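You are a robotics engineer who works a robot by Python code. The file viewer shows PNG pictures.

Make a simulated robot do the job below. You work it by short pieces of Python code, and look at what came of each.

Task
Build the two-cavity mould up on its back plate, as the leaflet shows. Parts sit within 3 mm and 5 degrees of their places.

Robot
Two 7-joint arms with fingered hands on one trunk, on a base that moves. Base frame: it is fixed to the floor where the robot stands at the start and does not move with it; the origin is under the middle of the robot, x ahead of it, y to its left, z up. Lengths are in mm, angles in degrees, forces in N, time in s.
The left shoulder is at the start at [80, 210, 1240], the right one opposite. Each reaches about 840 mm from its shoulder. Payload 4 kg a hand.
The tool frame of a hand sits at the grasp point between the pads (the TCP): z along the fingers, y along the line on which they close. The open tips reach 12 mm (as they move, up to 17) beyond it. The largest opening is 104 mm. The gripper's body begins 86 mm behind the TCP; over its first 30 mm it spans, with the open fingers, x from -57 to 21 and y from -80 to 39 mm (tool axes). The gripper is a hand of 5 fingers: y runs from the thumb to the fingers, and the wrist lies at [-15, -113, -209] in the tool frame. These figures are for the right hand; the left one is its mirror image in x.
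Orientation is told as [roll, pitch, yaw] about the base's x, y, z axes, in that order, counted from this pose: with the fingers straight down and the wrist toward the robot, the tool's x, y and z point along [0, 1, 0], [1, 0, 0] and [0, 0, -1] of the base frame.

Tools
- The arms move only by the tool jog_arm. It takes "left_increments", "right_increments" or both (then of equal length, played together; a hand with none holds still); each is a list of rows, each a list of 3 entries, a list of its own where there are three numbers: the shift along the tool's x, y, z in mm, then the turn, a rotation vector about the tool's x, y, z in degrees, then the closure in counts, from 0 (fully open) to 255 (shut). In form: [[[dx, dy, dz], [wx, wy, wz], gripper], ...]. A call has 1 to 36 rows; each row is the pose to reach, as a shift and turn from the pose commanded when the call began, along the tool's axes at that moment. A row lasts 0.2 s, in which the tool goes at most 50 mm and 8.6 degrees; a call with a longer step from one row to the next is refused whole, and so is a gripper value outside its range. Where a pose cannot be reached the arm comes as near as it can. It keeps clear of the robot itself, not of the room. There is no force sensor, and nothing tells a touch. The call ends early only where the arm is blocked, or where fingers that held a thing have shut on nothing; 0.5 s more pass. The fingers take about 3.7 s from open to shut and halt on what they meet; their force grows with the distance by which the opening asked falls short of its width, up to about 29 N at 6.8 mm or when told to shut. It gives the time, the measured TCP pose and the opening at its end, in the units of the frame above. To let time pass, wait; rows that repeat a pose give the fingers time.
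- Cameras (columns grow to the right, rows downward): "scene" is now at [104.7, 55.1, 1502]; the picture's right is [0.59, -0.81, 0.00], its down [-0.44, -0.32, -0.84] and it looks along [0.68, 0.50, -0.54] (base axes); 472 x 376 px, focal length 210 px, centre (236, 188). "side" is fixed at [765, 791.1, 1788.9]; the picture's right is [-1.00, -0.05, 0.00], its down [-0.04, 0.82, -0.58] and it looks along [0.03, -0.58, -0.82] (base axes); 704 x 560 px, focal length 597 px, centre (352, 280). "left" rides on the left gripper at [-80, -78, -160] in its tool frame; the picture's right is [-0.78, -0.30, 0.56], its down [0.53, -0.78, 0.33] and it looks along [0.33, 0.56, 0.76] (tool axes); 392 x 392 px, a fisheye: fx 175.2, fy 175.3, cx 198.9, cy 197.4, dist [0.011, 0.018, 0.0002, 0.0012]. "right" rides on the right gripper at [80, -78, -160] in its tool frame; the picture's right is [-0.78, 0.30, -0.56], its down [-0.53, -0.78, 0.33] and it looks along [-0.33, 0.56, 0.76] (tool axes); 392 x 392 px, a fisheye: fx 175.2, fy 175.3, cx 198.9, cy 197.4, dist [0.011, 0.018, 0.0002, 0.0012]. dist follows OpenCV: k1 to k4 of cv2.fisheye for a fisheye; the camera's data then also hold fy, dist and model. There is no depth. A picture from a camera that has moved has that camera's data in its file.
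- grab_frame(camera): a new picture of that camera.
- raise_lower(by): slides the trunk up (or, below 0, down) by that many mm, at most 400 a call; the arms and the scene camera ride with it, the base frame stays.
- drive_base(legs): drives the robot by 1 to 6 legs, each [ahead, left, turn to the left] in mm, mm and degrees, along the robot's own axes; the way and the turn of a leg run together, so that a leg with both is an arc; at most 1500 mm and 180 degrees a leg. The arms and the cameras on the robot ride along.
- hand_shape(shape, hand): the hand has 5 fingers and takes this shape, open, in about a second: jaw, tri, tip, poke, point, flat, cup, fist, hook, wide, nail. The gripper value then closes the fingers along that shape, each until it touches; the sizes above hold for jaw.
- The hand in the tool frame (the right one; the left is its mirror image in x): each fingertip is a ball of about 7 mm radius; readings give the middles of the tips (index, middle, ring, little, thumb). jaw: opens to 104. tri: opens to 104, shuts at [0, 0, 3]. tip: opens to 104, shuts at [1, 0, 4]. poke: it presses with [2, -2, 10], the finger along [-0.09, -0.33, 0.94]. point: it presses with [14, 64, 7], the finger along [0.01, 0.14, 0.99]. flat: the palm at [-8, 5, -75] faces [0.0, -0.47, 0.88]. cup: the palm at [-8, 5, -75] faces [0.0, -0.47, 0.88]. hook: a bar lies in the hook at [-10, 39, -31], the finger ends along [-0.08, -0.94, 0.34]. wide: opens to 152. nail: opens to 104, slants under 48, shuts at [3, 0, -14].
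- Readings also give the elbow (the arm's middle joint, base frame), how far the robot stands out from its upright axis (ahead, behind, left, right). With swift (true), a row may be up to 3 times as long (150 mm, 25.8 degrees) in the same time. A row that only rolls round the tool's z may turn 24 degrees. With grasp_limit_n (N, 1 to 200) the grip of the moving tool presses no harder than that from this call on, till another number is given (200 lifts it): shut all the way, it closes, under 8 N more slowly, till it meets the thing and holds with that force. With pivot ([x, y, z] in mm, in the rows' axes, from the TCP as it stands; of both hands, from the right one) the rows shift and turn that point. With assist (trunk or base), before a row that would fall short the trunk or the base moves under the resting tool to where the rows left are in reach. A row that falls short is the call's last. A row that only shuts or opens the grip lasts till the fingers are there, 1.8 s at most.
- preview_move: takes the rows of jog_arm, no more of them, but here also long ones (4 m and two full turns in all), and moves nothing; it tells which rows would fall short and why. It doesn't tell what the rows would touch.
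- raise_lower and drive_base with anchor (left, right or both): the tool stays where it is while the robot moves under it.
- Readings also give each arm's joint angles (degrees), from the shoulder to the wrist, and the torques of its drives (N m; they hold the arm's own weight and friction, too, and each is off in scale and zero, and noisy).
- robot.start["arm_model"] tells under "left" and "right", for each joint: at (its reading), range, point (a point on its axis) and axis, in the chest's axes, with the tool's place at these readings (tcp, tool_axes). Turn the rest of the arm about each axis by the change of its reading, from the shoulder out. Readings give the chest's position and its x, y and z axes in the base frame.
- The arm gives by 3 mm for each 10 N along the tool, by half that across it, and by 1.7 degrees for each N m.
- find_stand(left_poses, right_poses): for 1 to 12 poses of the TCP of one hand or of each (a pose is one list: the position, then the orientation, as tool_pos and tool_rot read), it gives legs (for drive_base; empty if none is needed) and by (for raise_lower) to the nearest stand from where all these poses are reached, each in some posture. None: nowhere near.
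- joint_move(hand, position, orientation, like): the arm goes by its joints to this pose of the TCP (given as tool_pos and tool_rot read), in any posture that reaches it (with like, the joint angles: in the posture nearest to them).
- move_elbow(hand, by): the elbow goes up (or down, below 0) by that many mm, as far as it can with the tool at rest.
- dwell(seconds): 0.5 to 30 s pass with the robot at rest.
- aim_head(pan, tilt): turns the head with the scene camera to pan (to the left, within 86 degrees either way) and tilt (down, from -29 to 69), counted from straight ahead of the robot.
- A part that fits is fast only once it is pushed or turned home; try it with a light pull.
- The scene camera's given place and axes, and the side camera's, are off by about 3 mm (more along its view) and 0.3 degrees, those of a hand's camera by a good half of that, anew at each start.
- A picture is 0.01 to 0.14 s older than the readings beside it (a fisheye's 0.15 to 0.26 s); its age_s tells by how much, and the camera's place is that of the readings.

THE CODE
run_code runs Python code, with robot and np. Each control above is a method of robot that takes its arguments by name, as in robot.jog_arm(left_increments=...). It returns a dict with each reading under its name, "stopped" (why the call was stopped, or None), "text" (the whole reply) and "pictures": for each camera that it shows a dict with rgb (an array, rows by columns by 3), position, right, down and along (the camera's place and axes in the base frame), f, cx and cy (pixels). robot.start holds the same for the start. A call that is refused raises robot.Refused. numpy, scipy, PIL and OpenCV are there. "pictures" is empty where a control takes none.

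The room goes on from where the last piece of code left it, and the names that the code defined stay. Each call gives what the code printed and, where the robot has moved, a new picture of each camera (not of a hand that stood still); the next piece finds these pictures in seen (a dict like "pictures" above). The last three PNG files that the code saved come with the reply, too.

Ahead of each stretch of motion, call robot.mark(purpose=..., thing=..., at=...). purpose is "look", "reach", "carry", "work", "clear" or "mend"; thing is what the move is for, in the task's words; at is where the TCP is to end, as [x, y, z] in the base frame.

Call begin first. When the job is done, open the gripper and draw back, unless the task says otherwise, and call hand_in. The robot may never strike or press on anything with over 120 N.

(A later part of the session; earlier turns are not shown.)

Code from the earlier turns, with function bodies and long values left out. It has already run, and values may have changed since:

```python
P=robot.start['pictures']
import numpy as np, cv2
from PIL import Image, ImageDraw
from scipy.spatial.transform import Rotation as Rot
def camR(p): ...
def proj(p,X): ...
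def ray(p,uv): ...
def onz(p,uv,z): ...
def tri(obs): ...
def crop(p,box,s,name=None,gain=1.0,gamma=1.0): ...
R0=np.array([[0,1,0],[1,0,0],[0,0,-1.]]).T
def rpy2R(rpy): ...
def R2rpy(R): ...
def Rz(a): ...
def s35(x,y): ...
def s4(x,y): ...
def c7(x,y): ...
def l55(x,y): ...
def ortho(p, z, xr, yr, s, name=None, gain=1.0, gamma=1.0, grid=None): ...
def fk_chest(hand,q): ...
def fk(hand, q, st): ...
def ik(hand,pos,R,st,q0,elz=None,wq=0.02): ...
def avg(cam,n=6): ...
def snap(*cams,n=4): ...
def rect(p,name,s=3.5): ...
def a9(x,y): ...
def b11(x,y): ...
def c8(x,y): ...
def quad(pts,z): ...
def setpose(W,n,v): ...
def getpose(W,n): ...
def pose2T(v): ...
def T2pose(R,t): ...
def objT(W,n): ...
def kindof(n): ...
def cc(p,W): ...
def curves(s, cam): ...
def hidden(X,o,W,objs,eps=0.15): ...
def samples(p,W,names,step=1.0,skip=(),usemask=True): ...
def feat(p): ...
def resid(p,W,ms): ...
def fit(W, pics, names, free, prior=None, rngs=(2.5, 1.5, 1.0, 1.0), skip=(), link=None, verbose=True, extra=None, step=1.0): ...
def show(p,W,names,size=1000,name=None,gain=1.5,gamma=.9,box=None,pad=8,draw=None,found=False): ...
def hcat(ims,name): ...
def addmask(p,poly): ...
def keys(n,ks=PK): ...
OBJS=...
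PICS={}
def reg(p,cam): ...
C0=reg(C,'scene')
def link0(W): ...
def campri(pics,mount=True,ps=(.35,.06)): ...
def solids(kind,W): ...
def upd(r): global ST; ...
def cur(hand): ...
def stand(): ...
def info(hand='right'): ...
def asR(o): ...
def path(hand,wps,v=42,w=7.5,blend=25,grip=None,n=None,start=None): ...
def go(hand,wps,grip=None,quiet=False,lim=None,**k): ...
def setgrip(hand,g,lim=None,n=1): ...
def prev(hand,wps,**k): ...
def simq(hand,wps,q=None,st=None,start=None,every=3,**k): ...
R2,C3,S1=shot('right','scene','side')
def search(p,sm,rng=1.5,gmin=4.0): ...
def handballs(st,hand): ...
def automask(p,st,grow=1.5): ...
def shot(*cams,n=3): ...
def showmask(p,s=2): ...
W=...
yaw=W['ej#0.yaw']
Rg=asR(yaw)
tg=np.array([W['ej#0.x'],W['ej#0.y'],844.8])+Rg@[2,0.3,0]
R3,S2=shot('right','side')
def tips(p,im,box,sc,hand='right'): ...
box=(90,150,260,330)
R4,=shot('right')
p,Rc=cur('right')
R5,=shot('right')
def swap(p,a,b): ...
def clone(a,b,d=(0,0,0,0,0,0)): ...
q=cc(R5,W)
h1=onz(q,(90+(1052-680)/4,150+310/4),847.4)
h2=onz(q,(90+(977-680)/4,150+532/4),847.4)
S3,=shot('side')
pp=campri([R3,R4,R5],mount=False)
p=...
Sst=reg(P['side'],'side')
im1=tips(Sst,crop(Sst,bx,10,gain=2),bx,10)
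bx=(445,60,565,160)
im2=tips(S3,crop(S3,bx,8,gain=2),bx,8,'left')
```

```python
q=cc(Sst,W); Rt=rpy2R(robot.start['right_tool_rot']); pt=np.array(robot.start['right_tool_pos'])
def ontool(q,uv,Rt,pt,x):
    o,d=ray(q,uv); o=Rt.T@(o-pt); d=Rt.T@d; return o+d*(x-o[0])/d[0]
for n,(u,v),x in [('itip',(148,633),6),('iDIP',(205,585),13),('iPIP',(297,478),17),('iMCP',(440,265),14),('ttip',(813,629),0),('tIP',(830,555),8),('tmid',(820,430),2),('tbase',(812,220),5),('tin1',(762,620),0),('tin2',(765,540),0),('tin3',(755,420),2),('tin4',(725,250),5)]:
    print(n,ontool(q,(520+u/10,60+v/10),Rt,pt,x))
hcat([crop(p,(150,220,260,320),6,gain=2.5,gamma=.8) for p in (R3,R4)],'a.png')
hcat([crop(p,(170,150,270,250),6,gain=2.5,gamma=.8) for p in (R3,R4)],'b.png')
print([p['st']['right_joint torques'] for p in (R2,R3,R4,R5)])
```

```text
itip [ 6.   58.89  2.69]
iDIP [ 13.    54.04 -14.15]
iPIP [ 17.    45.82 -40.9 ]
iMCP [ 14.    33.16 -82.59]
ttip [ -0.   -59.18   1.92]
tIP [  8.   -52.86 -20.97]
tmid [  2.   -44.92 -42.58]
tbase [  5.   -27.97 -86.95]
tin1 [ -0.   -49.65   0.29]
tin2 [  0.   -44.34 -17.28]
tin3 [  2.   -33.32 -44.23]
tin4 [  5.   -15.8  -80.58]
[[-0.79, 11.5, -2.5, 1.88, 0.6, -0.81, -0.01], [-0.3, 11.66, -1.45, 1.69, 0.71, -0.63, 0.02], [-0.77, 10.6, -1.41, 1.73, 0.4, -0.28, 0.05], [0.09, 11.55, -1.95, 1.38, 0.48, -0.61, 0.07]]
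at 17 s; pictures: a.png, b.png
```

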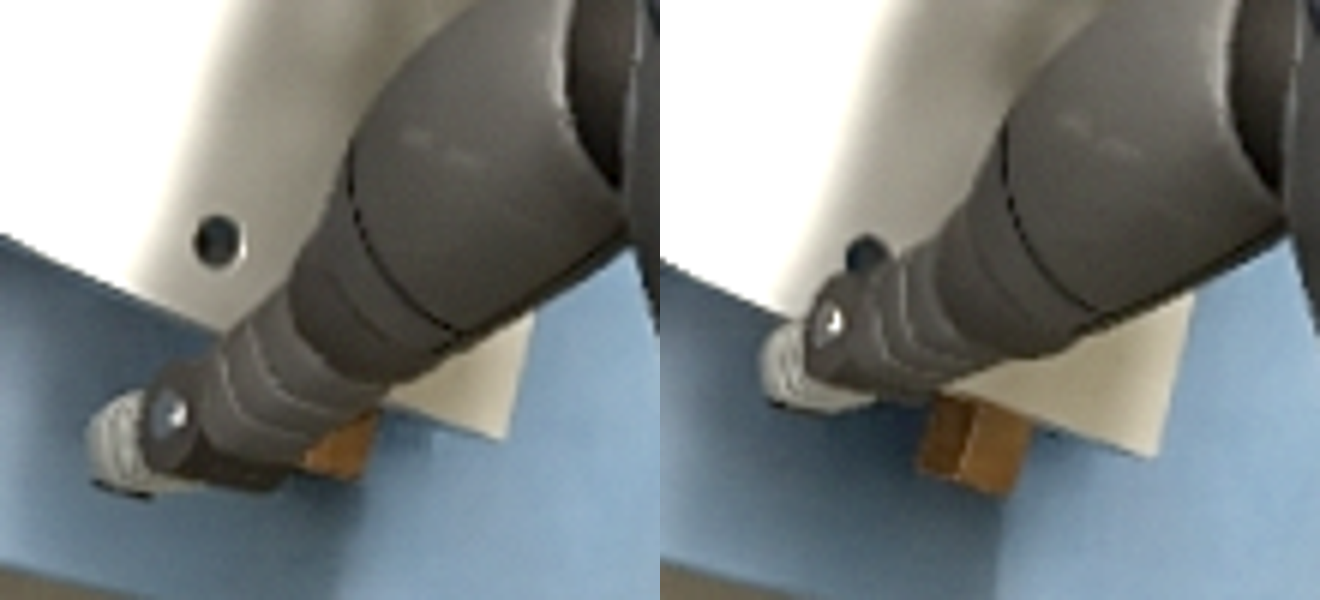

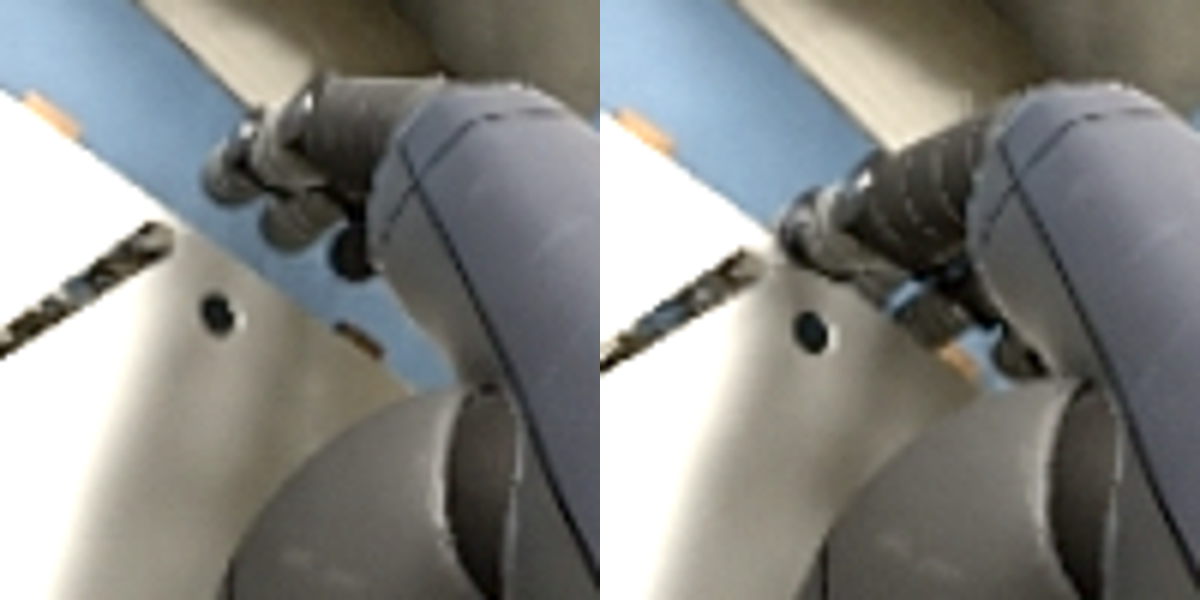

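```python
def Rtool(yaw,tx=0,ty=0): return asR(yaw)@Rot.from_rotvec([tx,ty,0],degrees=True).as_matrix()
Rg=Rtool(W['ej#1.yaw'],-2); print('thumb dz',(Rg@[0,-57,2.5])[2],'finger dz',(Rg@[0,53,4])[2])
tg=np.array([W['ej#1.x'],W['ej#1.y'],847.5-9.5])+asR(W['ej#1.yaw'])@[2,4,0]
robot.mark(purpose="mend",thing="ejector plate",at=tg.tolist())
go('right',[(np.r_[tg[:2],872],Rg)],grip=45,n=11)
go('right',[(tg,Rg)],v=20)
R6,=shot('right')
def tipsin(p,n,hand='right'):
    R,t=objT(W,n); st=p['st']; T=np.array(st[hand+'_fingertips'])@rpy2R(st[hand+'_tool_rot']).T+st[hand+'_tool_pos']; return (T-t)@R
print(tipsin(R6,'ej#1'))
tips(R6,show(R6,W,['ej#1'],size=1080,box=box,gain=1.2),box,6).save('a.png')
```

```text
thumb dz -4.487748379590294 finger dz -2.1478899828438314
t 19.2 stopped None base [312.2, -314.7, 13.6] chest z 1350.7
  tool_pos [870.1, -455.8, 872.5]
  tool_rot [0.1, -1.9, 102.8]
  grip_width 119.8
  fingertips [[6.2, 67.6, -0.9], [-11.6, 70.6, -2.6], [-28.2, 69.8, -6.1], [-43.3, 67.0, -27.0], [-0.1, -70.4, -4.0]]
  joint angles [-1.1, 54.1, 79.1, 40.6, -29.4, -96.8, -134.4]
  joint torques [-0.2, 12.7, -1.85, 1.28, 0.52, -0.74, 0.0]
  elbow [666.4, -422.3, 1170.4]
t 20.1 stopped None base [312.2, -314.7, 13.6] chest z 1350.7
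  tool_pos [871.4, -459.1, 838.7]
  tool_rot [-0.2, -2.1, 102.9]
  grip_width 119.8
  fingertips [[6.2, 67.6, -0.9], [-11.6, 70.6, -2.6], [-28.2, 69.8, -6.1], [-43.3, 67.0, -27.0], [-0.1, -70.4, -4.0]]
  joint angles [3.8, 52.4, 77.9, 31.6, -29.1, -90.5, -134.6]
  joint torques [-0.64, 11.93, -1.01, 1.73, 0.67, -0.69, 0.0]
  elbow [667.0, -443.3, 1162.5]
[[ 68.53   7.92  -5.64]
 [ 71.46  -9.89  -3.9 ]
 [ 70.53 -26.5   -0.49]
 [ 66.99 -41.67  20.24]
 [-69.5    1.67  -7.45]]
at 20 s; pictures: scene, right, side, a.png
```

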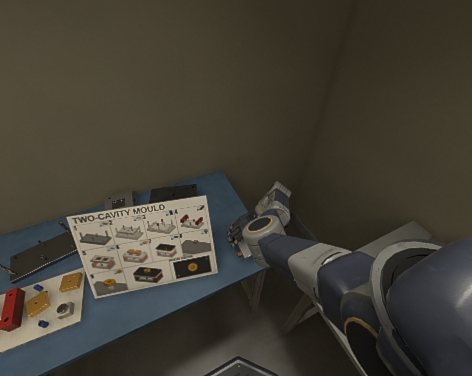

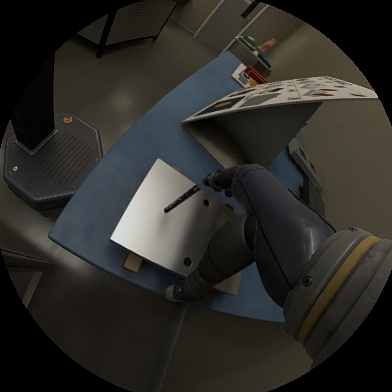

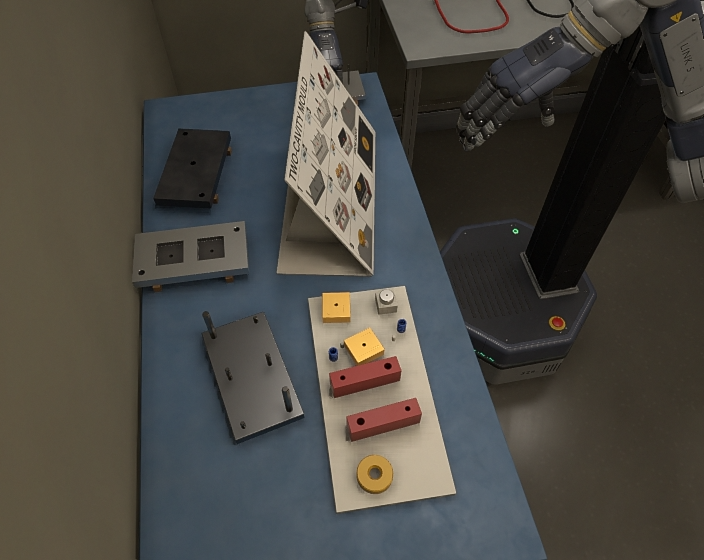

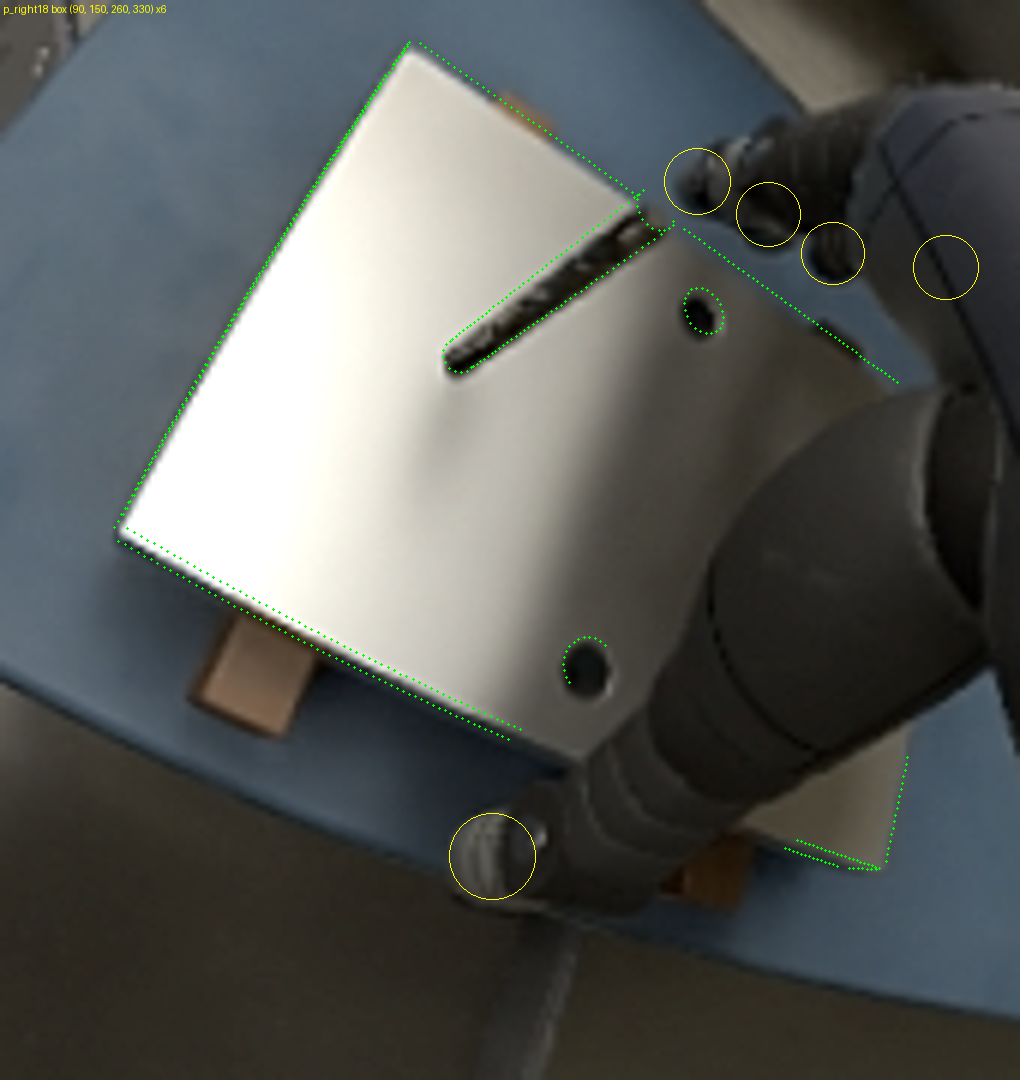

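```python
go('right',[(tg+[0,0,-0.7],Rg)],grip=62)
setgrip('right',255)
def inhand(n,hand='right',st=None):
    st=st or ST; p=np.array(st[hand+'_tool_pos']); Rt=rpy2R(st[hand+'_tool_rot']); R,t=objT(W,n); return Rt.T@R,Rt.T@(t-p)
def predict(n,G,hand='right'):
    p,Rt=cur(hand); setpose(W,n,T2pose(Rt@G[0],p+Rt@G[1]))
CNT=[100]
def newinst(old):
    CNT[0]+=1; n=kindof(old)+'#%d'%CNT[0]; clone(old,n); OBJS[OBJS.index(old)]=n; return n
H=newinst('ej#1'); R7,=shot('right')
fit(W,[R7],[H],keys(H),rngs=(4,2.5,1.5,1)); print(tipsin(R7,H)); G=inhand(H)
p,Rc=cur('right')
go('right',[(p+[0,0,9],Rc)],v=4)
H=newinst(H); predict(H,G); R8,=shot('right')
fit(W,[R8],[H],keys(H),rngs=(4,2.5,1.5,1)); print(tipsin(R8,H)); G=inhand(H)
tips(R8,show(R8,W,[H],size=1080,box=box,gain=1.2),box,6).save('a.png')
```

```text
t 20.7 stopped None base [312.2, -314.6, 13.7] chest z 1350.8
  tool_pos [869.6, -454.4, 836.0]
  tool_rot [-0.3, -2.1, 102.9]
  grip_width 117.2
  fingertips [[6.2, 59.1, 3.4], [-11.6, 67.4, -0.7], [-26.9, 65.5, -3.1], [-42.7, 62.0, -23.2], [0.2, -64.2, -1.7]]
  joint angles [3.2, 52.2, 78.0, 31.8, -28.8, -90.3, -134.5]
  joint torques [0.13, 12.07, -1.22, 1.82, 0.32, -0.52, 0.0]
  elbow [667.1, -441.6, 1165.6]
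t 21.4 stopped None base [312.2, -314.7, 13.6] chest z 1349.4
  tool_pos [871.2, -456.0, 838.6]
  tool_rot [-0.3, -2.0, 102.7]
  grip_width 88.1
  fingertips [[5.8, 54.9, 3.5], [-11.1, 54.2, 2.3], [-27.2, 55.0, 0.1], [-42.9, 53.4, -17.4], [-1.2, -56.7, 1.7]]
  joint angles [3.2, 52.4, 78.0, 32.1, -28.9, -90.4, -134.5]
  joint torques [-0.87, 10.39, -0.84, 0.92, 0.43, -0.31, -0.04]
  elbow [666.1, -440.9, 1167.0]
n 527 med|r| 0.14 [('p_right19', 527, 0.14)]
ej#101.x=873.59(0.05)  ej#101.y=-458.94(0.11)  ej#101.z=848.96(0.27)  ej#101.yaw=103.60(0.07)  ej#101.rx=-0.35(0.20)  ej#101.ry=-0.22(0.31)
[[ 58.45   6.62 -12.16]
 [ 57.44 -10.26 -10.99]
 [ 57.92 -26.38  -8.78]
 [ 55.53 -42.05   8.65]
 [-53.25   1.4  -13.81]]
t 22.5 stopped None base [312.2, -314.6, 13.6] chest z 1349.2
  tool_pos [870.8, -455.5, 844.1]
  tool_rot [-0.1, -2.2, 102.9]
  grip_width 89.8
  fingertips [[6.7, 53.2, 3.2], [-11.6, 52.8, 4.1], [-27.4, 53.0, 0.5], [-43.0, 49.6, -15.3], [0.3, -57.6, 2.0]]
  joint angles [2.1, 52.4, 78.0, 34.1, -28.5, -92.0, -134.5]
  joint torques [-0.22, 14.57, -1.31, 1.54, 0.93, -1.27, 0.15]
  elbow [664.7, -436.0, 1164.1]
n 496 med|r| 0.13 [('p_right20', 496, 0.13)]
ej#102.x=872.20(0.05)  ej#102.y=-457.86(0.12)  ej#102.z=853.64(0.28)  ej#102.yaw=102.84(0.07)  ej#102.rx=0.85(0.25)  ej#102.ry=-1.87(0.39)
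[[ 55.51   7.43 -12.65]
 [ 55.14 -10.88 -13.24]
 [ 55.34 -26.62  -9.38]
 [ 51.88 -41.96   6.66]
 [-55.29   0.87 -11.97]]
at 23 s; pictures: scene, right, side, a.png
```

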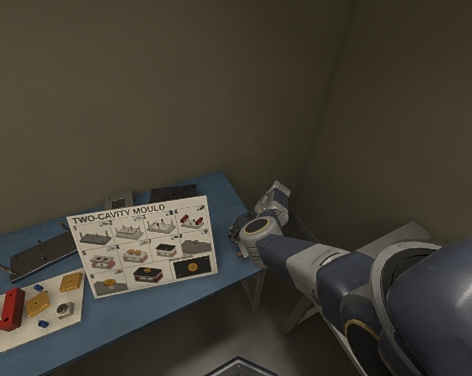

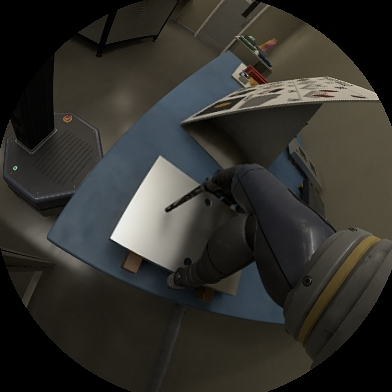

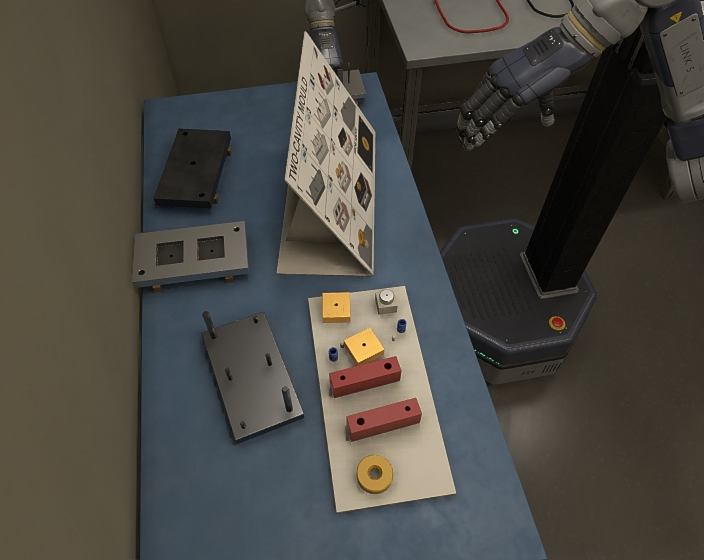

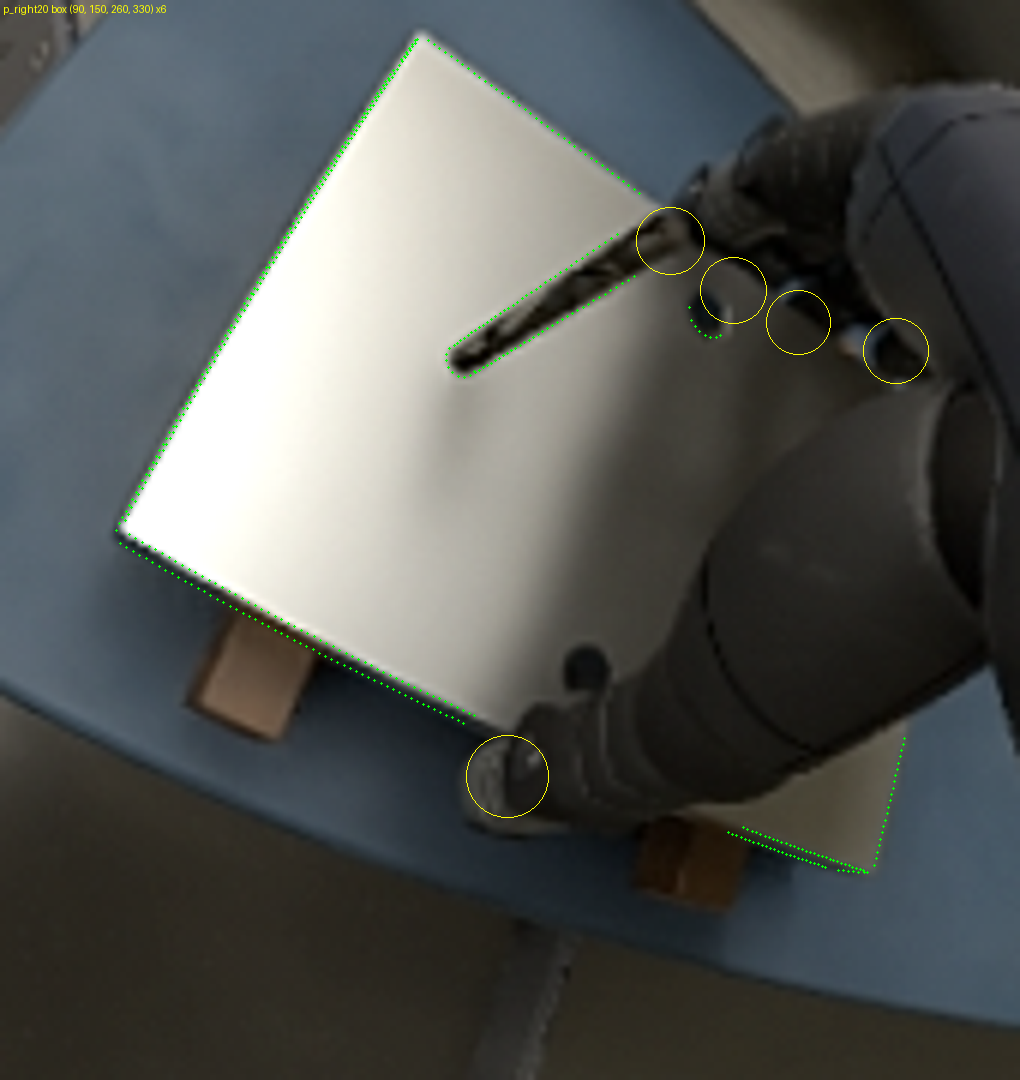

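```python
robot.mark(purpose="carry",thing="ejector plate",at=[966.8,328.7,848])
go('right',[([868,-455,960],Rtool(90,-1))],v=30)
H=newinst(H); predict(H,G); R9,=shot('right')
fit(W,[R9],[H],keys(H),rngs=(4,2.5,1.5,1)); print(tipsin(R9,H)); G=inhand(H)
print('cart',onz(cc(C0,W),(70,145),800),onz(cc(C0,W),(30,255),0))
```

```text
t 23.9 stopped None base [312.1, -314.7, 13.6] chest z 1349.0
  tool_pos [868.7, -453.9, 961.9]
  tool_rot [0.0, -1.2, 90.4]
  grip_width 90.6
  fingertips [[6.7, 53.2, 3.2], [-11.5, 53.7, 4.0], [-26.7, 52.9, -0.5], [-43.0, 49.6, -15.3], [0.3, -57.6, 2.0]]
  joint angles [-13.1, 59.0, 82.9, 66.2, -28.8, -107.5, -126.5]
  joint torques [-0.02, 13.36, -3.35, 1.86, 0.92, -1.07, 0.13]
  elbow [658.8, -369.0, 1195.7]
n 514 med|r| 0.14 [('p_right21', 514, 0.14)]
ej#103.x=868.13(0.06)  ej#103.y=-454.27(0.11)  ej#103.z=970.69(0.27)  ej#103.yaw=90.34(0.08)  ej#103.rx=1.02(0.22)  ej#103.ry=-0.49(0.33)
[[ 53.52   5.99 -11.44]
 [ 54.05 -12.22 -11.91]
 [ 53.21 -27.34  -7.15]
 [ 49.74 -43.38   7.9 ]
 [-57.28  -0.54 -11.5 ]]
cart [ 666.22 2340.12  800.  ] [  15.88 2263.25    0.  ]
at 24 s; pictures: scene, right, side
```

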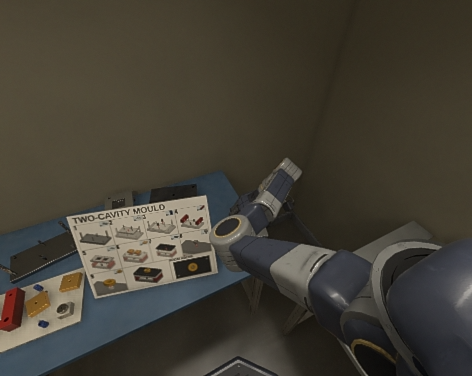

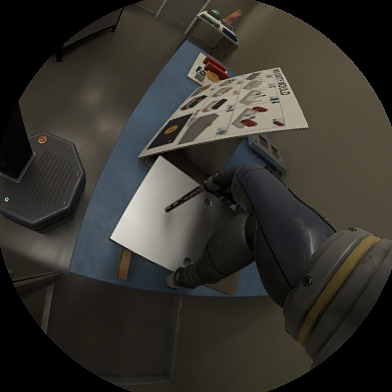

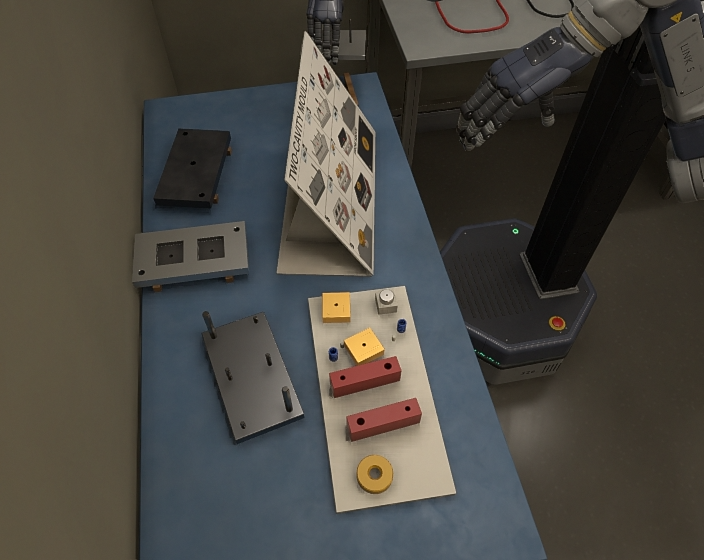

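```python
for p,n in ((R7,'ej#101'),(R8,'ej#102'),(R9,'ej#103')):
    fit(W,[p],[n],keys(n),rngs=(1.5,1,1),skip=('bot','ver'),verbose=0); Gx=inhand(n,st=p['st']); print(Gx[1],Rot.from_matrix(Gx[0]@R0).as_rotvec(degrees=True))
a=R8['rgbf'].mean(2); b=R9['rgbf'].mean(2)
crop({'rgb':np.dstack([a,b,b])},box,6,'a.png',gain=1.3)
```

```text
[ -1.59  -3.24 -10.97] [ 2.38  0.41 -1.  ]
[ -0.66  -2.53 -10.3 ] [ 1.36  1.75 -0.03]
[ 0.78 -0.44 -9.5 ] [ 1.71  1.76 -0.07]
at 24 s; pictures: a.png
```

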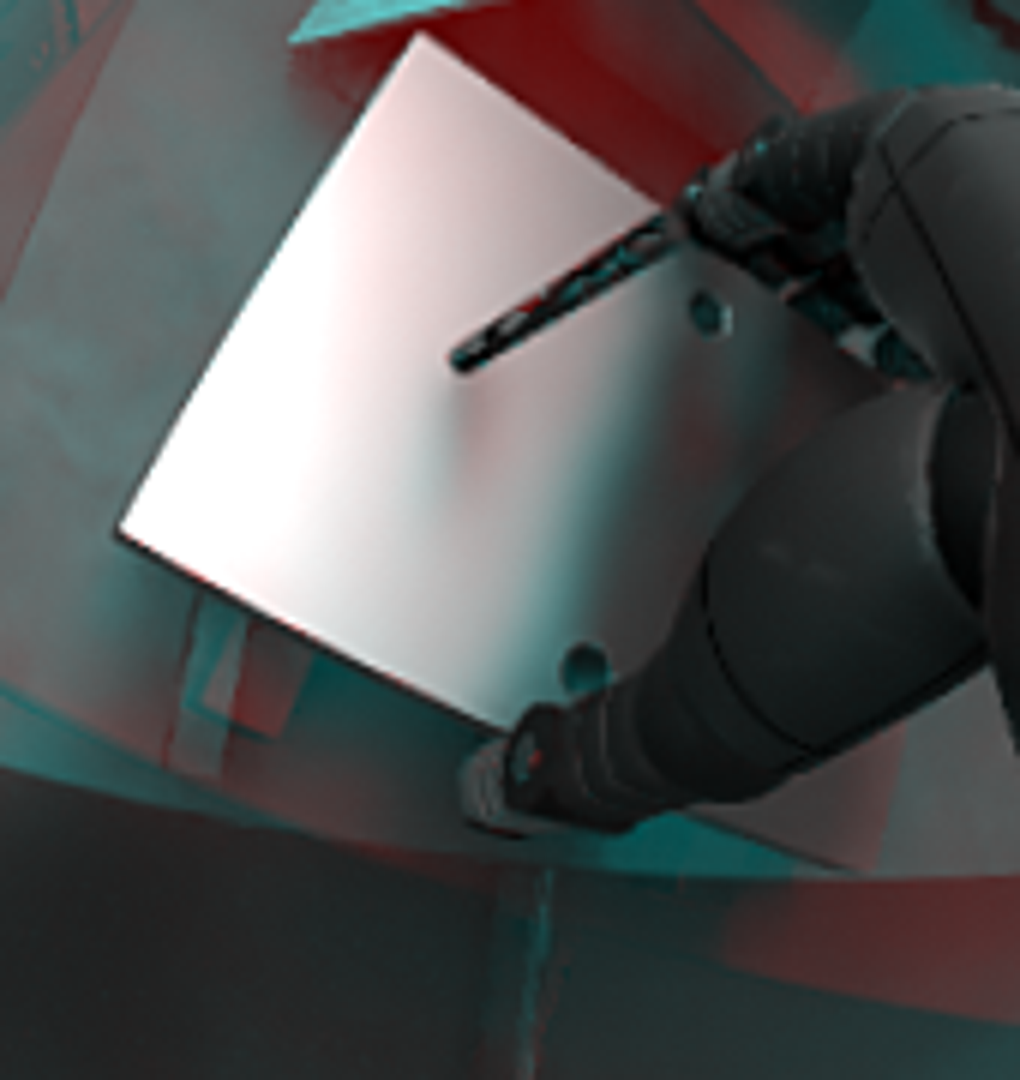

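```python
MT={}
for h in ('left','right'):
    A=[];B=[]
    for p in [dict(P[h],st=robot.start)]+[p for p in PICS.values() if p['cam']==h and 'st' in p]:
        Rt=rpy2R(p['st'][h+'_tool_rot']); A.append(Rt.T@(p['position']-p['st'][h+'_tool_pos'])); B.append(camR(p)@Rt)
    print(np.array(A)); MT[h]=(Rot.from_matrix(B).mean().as_matrix(),np.median(A,0)); print(MT[h])
def toolfrom(p):
    Rm,tm=MT[p['cam']]; Rt=camR(p).T@Rm; return np.array(p['position'])-Rt@tm,Rt
def settle(hand='right'):
    last=None
    for i in range(10):
        p=robot.grab_frame(camera=hand)['pictures'][hand]
        if last is not None and np.allclose(last,p['position']): break
        last=p['position']
    p=dict(p,cam=hand); t,Rt=toolfrom(p); d=t-ST[hand+'_tool_pos']; ST[hand+'_tool_pos']=t; ST[hand+'_tool_rot']=R2rpy(Rt)
    print('settled after',i,t,R2rpy(Rt),'drift',d)
settle()
def uv2xy(u,v): return (Rz(13.7)@[u,v,0])[:2]
def xy2uv(x,y): return (Rz(-13.7)@[x,y,0])[:2]
def legto(x,y,hd,frm=None):
    x0,y0,h0=frm or ST['robot x, y, heading']; th=hd-h0; d=Rz(-h0-th/2)@[x-x0,y-y0,0]/np.sinc(th/360); return [float(d[0]),float(d[1]),float(th)]
SB=(*uv2xy(500,100),25.)
print(SB,legto(*SB))
wps=[([850,-450,1110],55),([835,-380,1150],25)]
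prev('right',wps); simq('right',wps)
```

```text
[[ -78.45  -77.52 -160.63]
 [ -78.76  -76.65 -159.66]]
(array([[-0.78, -0.3 ,  0.56],
       [ 0.54, -0.78,  0.33],
       [ 0.33,  0.56,  0.76]]), array([ -78.6 ,  -77.08, -160.14]))
[[  79.91  -76.72 -159.85]
 [  78.61  -77.37 -158.8 ]
 [  78.98  -77.87 -160.16]
 [  78.48  -77.99 -159.86]
 [  79.6   -78.45 -159.29]
 [  78.43  -76.18 -158.57]
 [  79.08  -78.48 -159.55]
 [  79.71  -76.65 -159.9 ]
 [  81.34  -74.42 -158.89]]
(array([[-0.78,  0.3 , -0.56],
       [-0.53, -0.78,  0.33],
       [-0.33,  0.56,  0.76]]), array([  79.08,  -77.37, -159.55]))
settled after 1 [ 866.64 -451.5   961.13] [-0.04 -1.04 90.32] drift [-2.06  2.4  -0.77]
(np.float64(462.0907453922613), np.float64(215.57398503257397), 25.0) [317.3477996394756, 451.6436106154761, 11.4]
10 rows: every row is in reach
right fingertips at the last pose, as now bent (base frame): [[882.0, -353.0, 1146.0], [890.0, -368.0, 1145.0], [896.0, -383.0, 1149.0], [900.0, -399.0, 1164.0], [784.0, -405.0, 1148.0]]
0 [ -15.   60.   84.   70.  -29. -108. -124.] 0.0 el [ 658. -359. 1198.] wr [ 873. -569. 1184.]
3 [ -24.   69.   84.   91.  -33. -111. -108.] 0.0 el [ 650. -316. 1238.] wr [ 820. -561. 1277.]
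6 [ -36.   75.   81.  105.  -39. -103.  -87.] 0.0 el [ 611. -266. 1267.] wr [ 772. -511. 1335.]
9 [-52.  76.  78. 112. -47. -90. -64.] 0.0 el [ 545. -228. 1275.] wr [ 739. -442. 1359.]
at 24 s; pictures: scene, side
```

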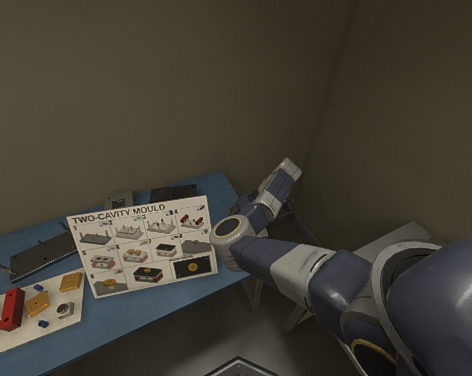

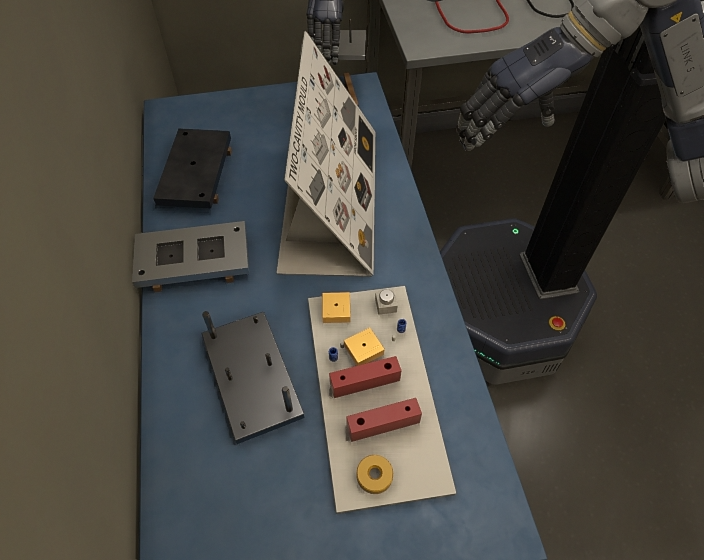

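```python
MT['right']=(MT['right'][0],np.array([79.5,-77.5,-159.8])); MT['left']=(MT['left'][0],np.array([-79.3,-77.5,-160]))
go('right',[([850,-450,1135],55),([829,-304,1150],Rtool(14.2,-1.7))],v=38,blend=60,quiet=True)
assert not ST['stopped']
upd(robot.drive_base(legs=[legto(*SB)])); info()
settle()
G=(G[0],np.array([-0.8,-2.5,-10.3]))
H=newinst(H); predict(H,G); R10,S4,C4,L3=shot('right','side','scene','left')
fit(W,[R10],[H],keys(H),rngs=(4,2.5,1.5,1))
a=R9['rgbf'].mean(2); b=R10['rgbf'].mean(2)
crop({'rgb':np.dstack([a,b,b])},box,5,'a.png',gain=1.3)
```

```text
t 28.6 stopped stopped in leg 1: the held thing left the tool; the commanded pose is now the measured one base [314.3, -312.6, 13.8] chest z 1351.4
  tool_pos [831.5, -302.3, 1149.7]
  tool_rot [-0.2, -1.5, 14.3]
  grip_width 7.3
  fingertips [[1.9, 4.5, 2.8], [-10.3, 4.8, 0.9], [-27.0, 30.2, 0.1], [-43.2, 6.2, -11.7], [-1.6, -1.2, -3.0]]
  joint angles [-68.7, 82.1, 82.9, 108.7, -59.6, -69.4, -42.4]
  joint torques [-0.5, 9.04, -4.2, -0.02, 0.45, 0.65, 0.01]
  elbow [459.1, -205.4, 1307.9]
settled after 7 [ 832.74 -301.72 1150.81] [-0.16 -1.65 14.29] drift [1.24 0.58 1.11]
n 250 med|r| 0.22 [('p_right22', 250, 0.22)]
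ej#104.x=828.58(0.26)  ej#104.y=-304.36(0.13)  ej#104.z=1160.42(0.43)  ej#104.yaw=14.07(0.21)  ej#104.rx=-1.02(0.25)  ej#104.ry=-1.25(0.28)
at 29 s; pictures: scene, right, side, a.png
```

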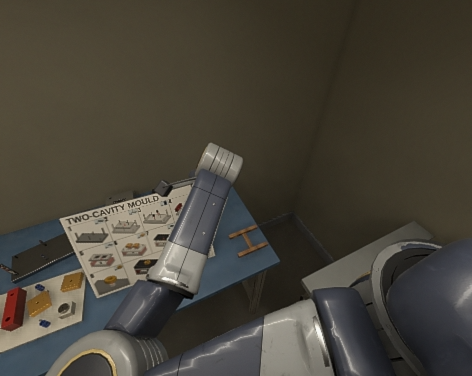

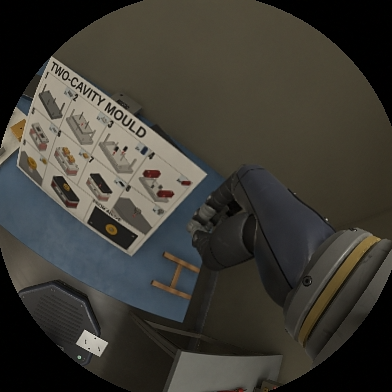

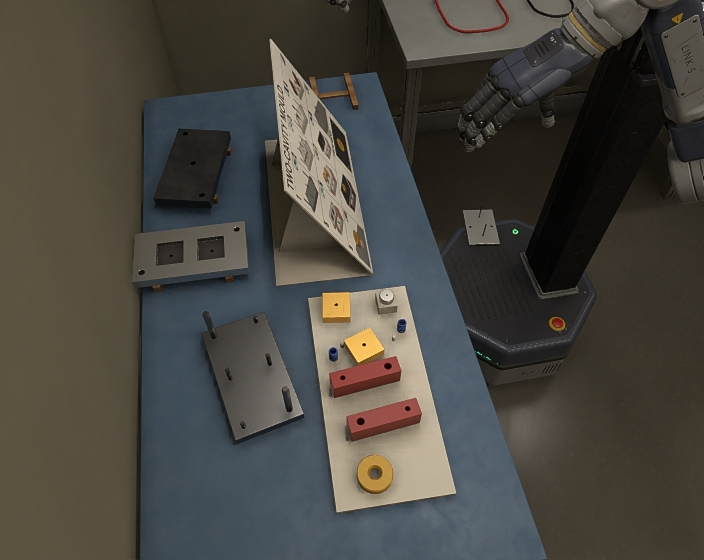

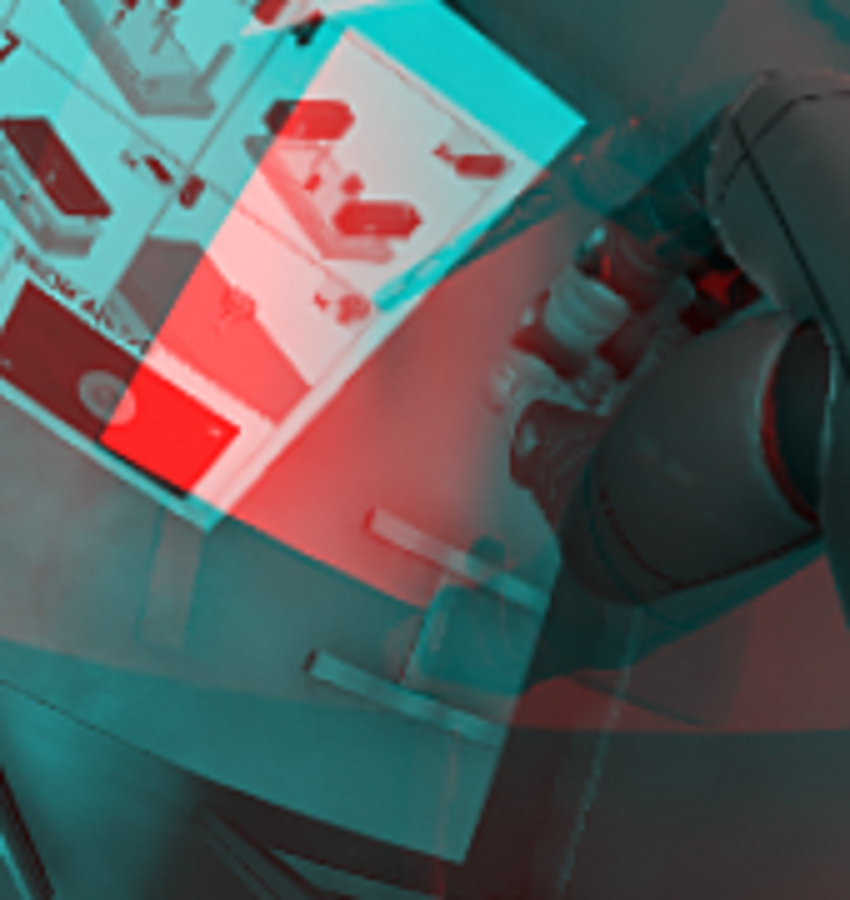

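```python
OBJS.remove(H)
for p in (R10,S4,C4,L3): p['objs'].remove(H)
Rb,Sb,Cb,Lb=shot('right','side','scene','left')
crop(Sb,(435,195,545,275),11,'a.png',gain=1.7)
crop(Rb,(10,270,130,380),10,'b.png',gain=1.5)
crop(Sb,(255,30,385,295),5,'c.png',gain=1.2)
print(tri([(cc(Sb,W),(481,227)),(cc(Rb,W),(92,344))]))
```

```text
(array([ 394.82, -518.51,  261.32]), array([ 0.3 , -0.08,  0.24, -0.49]))
at 29 s; pictures: a.png, b.png, c.png
```

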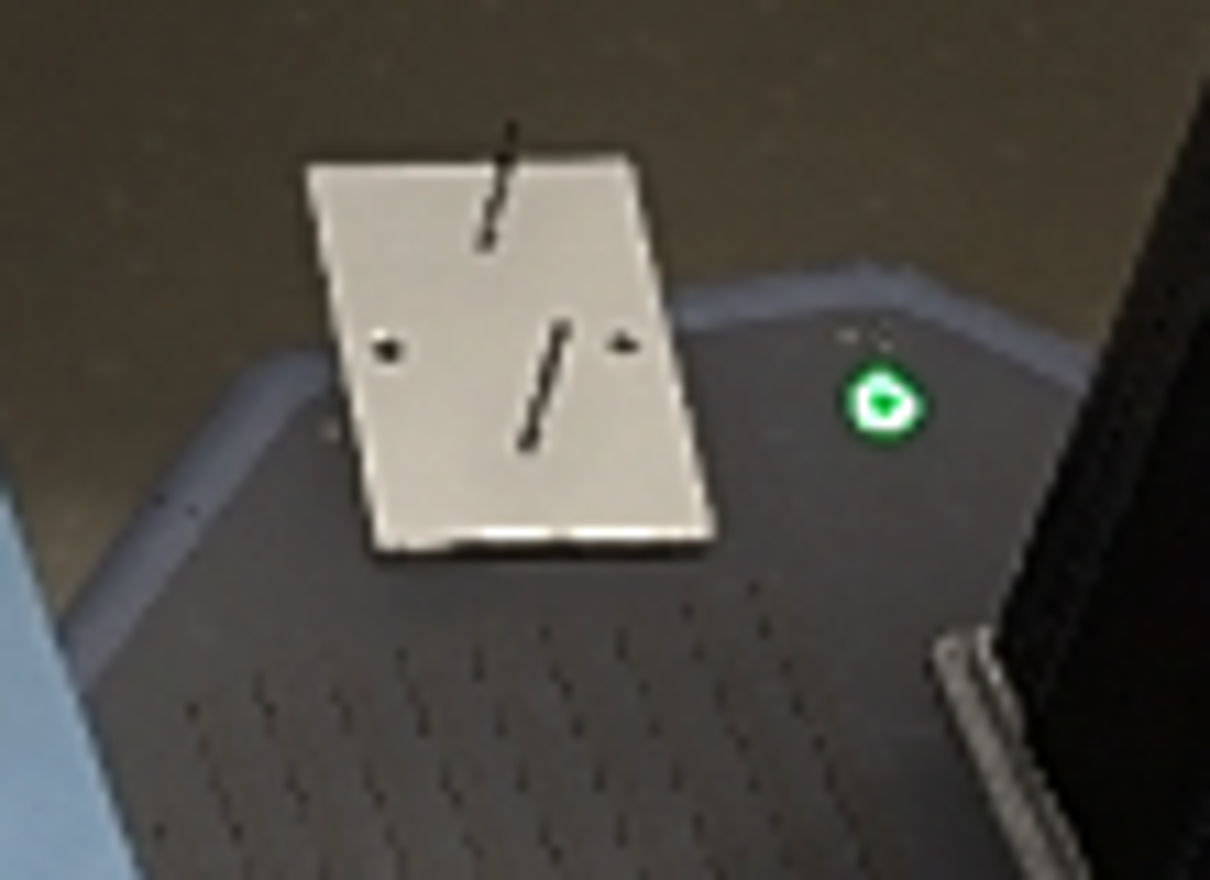

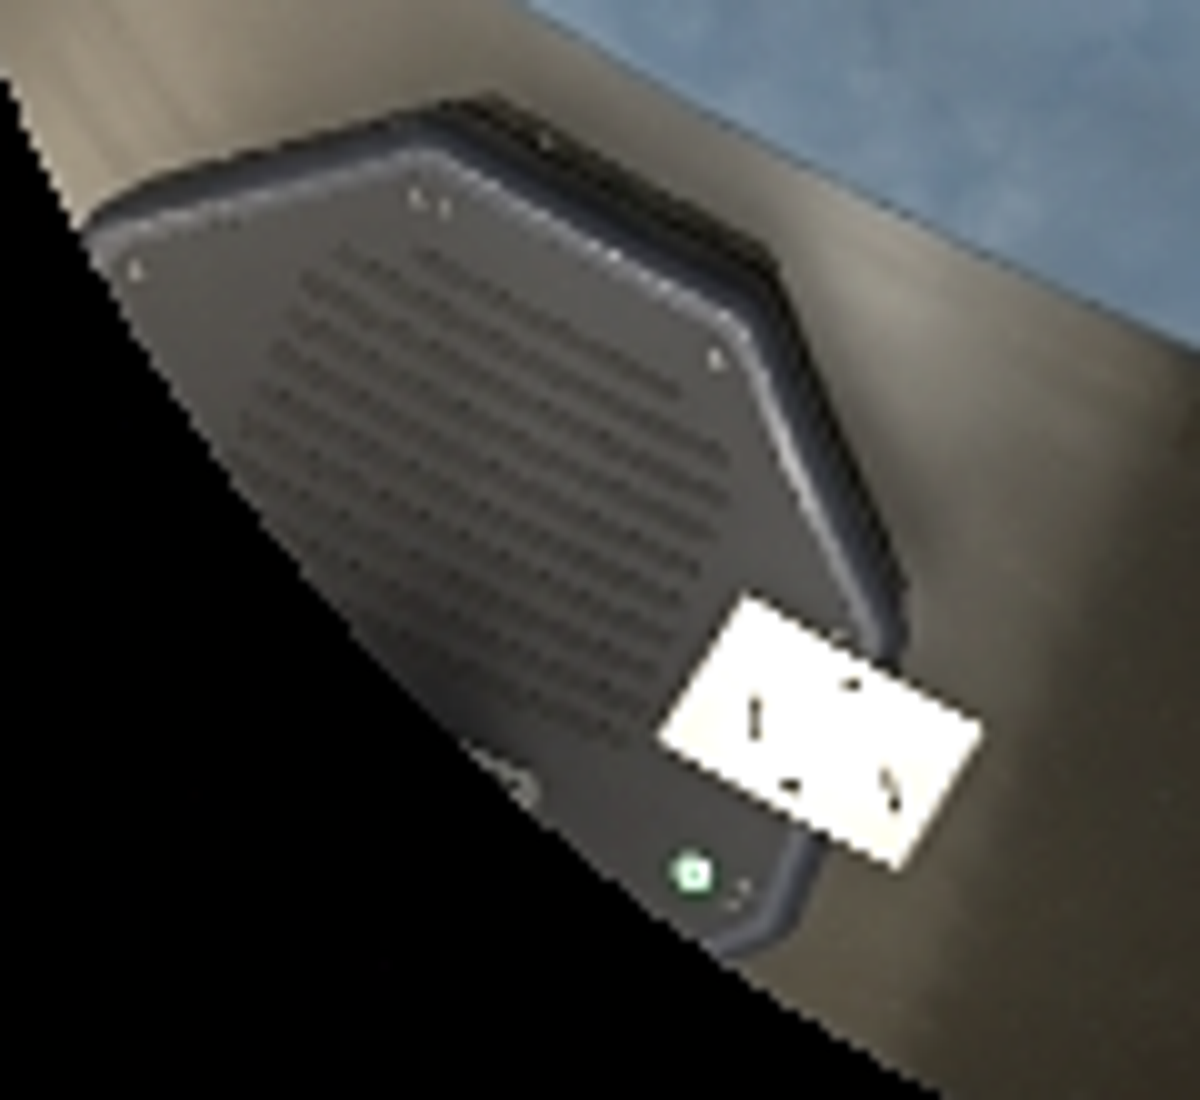

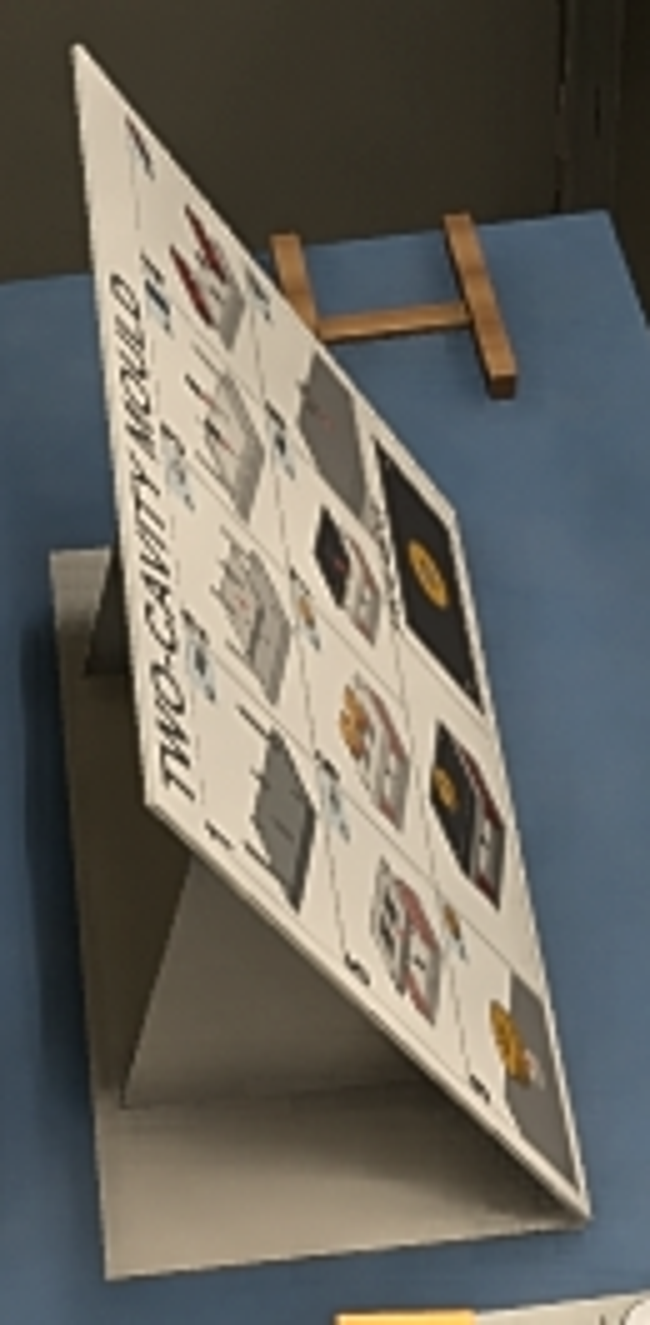

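```python
clone('leaf','leaf#1'); OBJS[OBJS.index('leaf')]='leaf#1'
q=cc(Sb,W); a=onz(q,(255+588/5,30+1217/5),826); b=onz(q,(255+455/5,30+508/5),826); print(a,b)
ang=np.degrees(np.arctan2(*(a-b)[1::-1]))-90; c=(a+b)/2+Rz(ang)@[75,0,0]
W['leaf#1.x'],W['leaf#1.y'],W['leaf#1.yaw']=c[0],c[1],ang
setpose(W,'ej#d',[394.8,-518.5,261,5]); OBJS.append('ej#d')
for p in (Rb,Sb,Cb,Lb): p['objs']=list(OBJS)
fit(W,[Rb,Sb,Cb,Lb],['leaf#1'],keys('leaf#1'),rngs=(4,2.5,1.5,1)); print(getpose(W,'leaf'),getpose(W,'leaf#1')-getpose(W,'leaf'))
fit(W,[Rb,Sb],['ej#d'],keys('ej#d'),rngs=(3,2,1.5,1,1),skip=('bot','ver'))
print(stand()); print(Rz(-stand()[2])@(getpose(W,'ej#d')[:3]-[*stand()[:2],0]))
hcat([show(p,W,['ej#d'],size=600,gain=1.2) for p in (Sb,Rb)],'a.png')
for uv in [(285,238),(457,217),(502,378)]: print(onz(q,(255+uv[0]/5,30+uv[1]/5),835))
```

```text
[757.66  97.05 826.  ] [ 832.98 -317.51  826.  ]
n 534 med|r| 0.14 [('p_right26', 176, 0.15), ('p_side27', 163, 0.07), ('p_scene28', 63, 0.07), ('p_left29', 132, 0.29)]
leaf#1.x=868.04(0.11)  leaf#1.y=-93.83(0.15)  leaf#1.z=955.61(0.16)  leaf#1.yaw=10.54(0.03)  leaf#1.rx=0.02(0.05)  leaf#1.ry=-59.97(0.05)
[ 834.42 -107.81  955.89    0.89   -0.08  -59.99] [33.62 13.98 -0.29  9.65  0.1   0.02]
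n 349 med|r| 0.16 [('p_right26', 138, 0.2), ('p_side27', 211, 0.13)]
ej#d.x=396.30(0.31)  ej#d.y=-517.55(0.68)  ej#d.z=263.83(0.95)  ej#d.yaw=4.80(0.26)  ej#d.rx=-0.48(0.33)  ej#d.ry=0.05(0.45)
(314.3, -312.6, 13.8, 1351.4)
[  30.74 -218.59  263.83]
[ 930.56 -507.71  835.  ]
[ 843.29 -529.53  835.  ]
[ 814.34 -402.9   835.  ]
at 29 s; pictures: a.png
```

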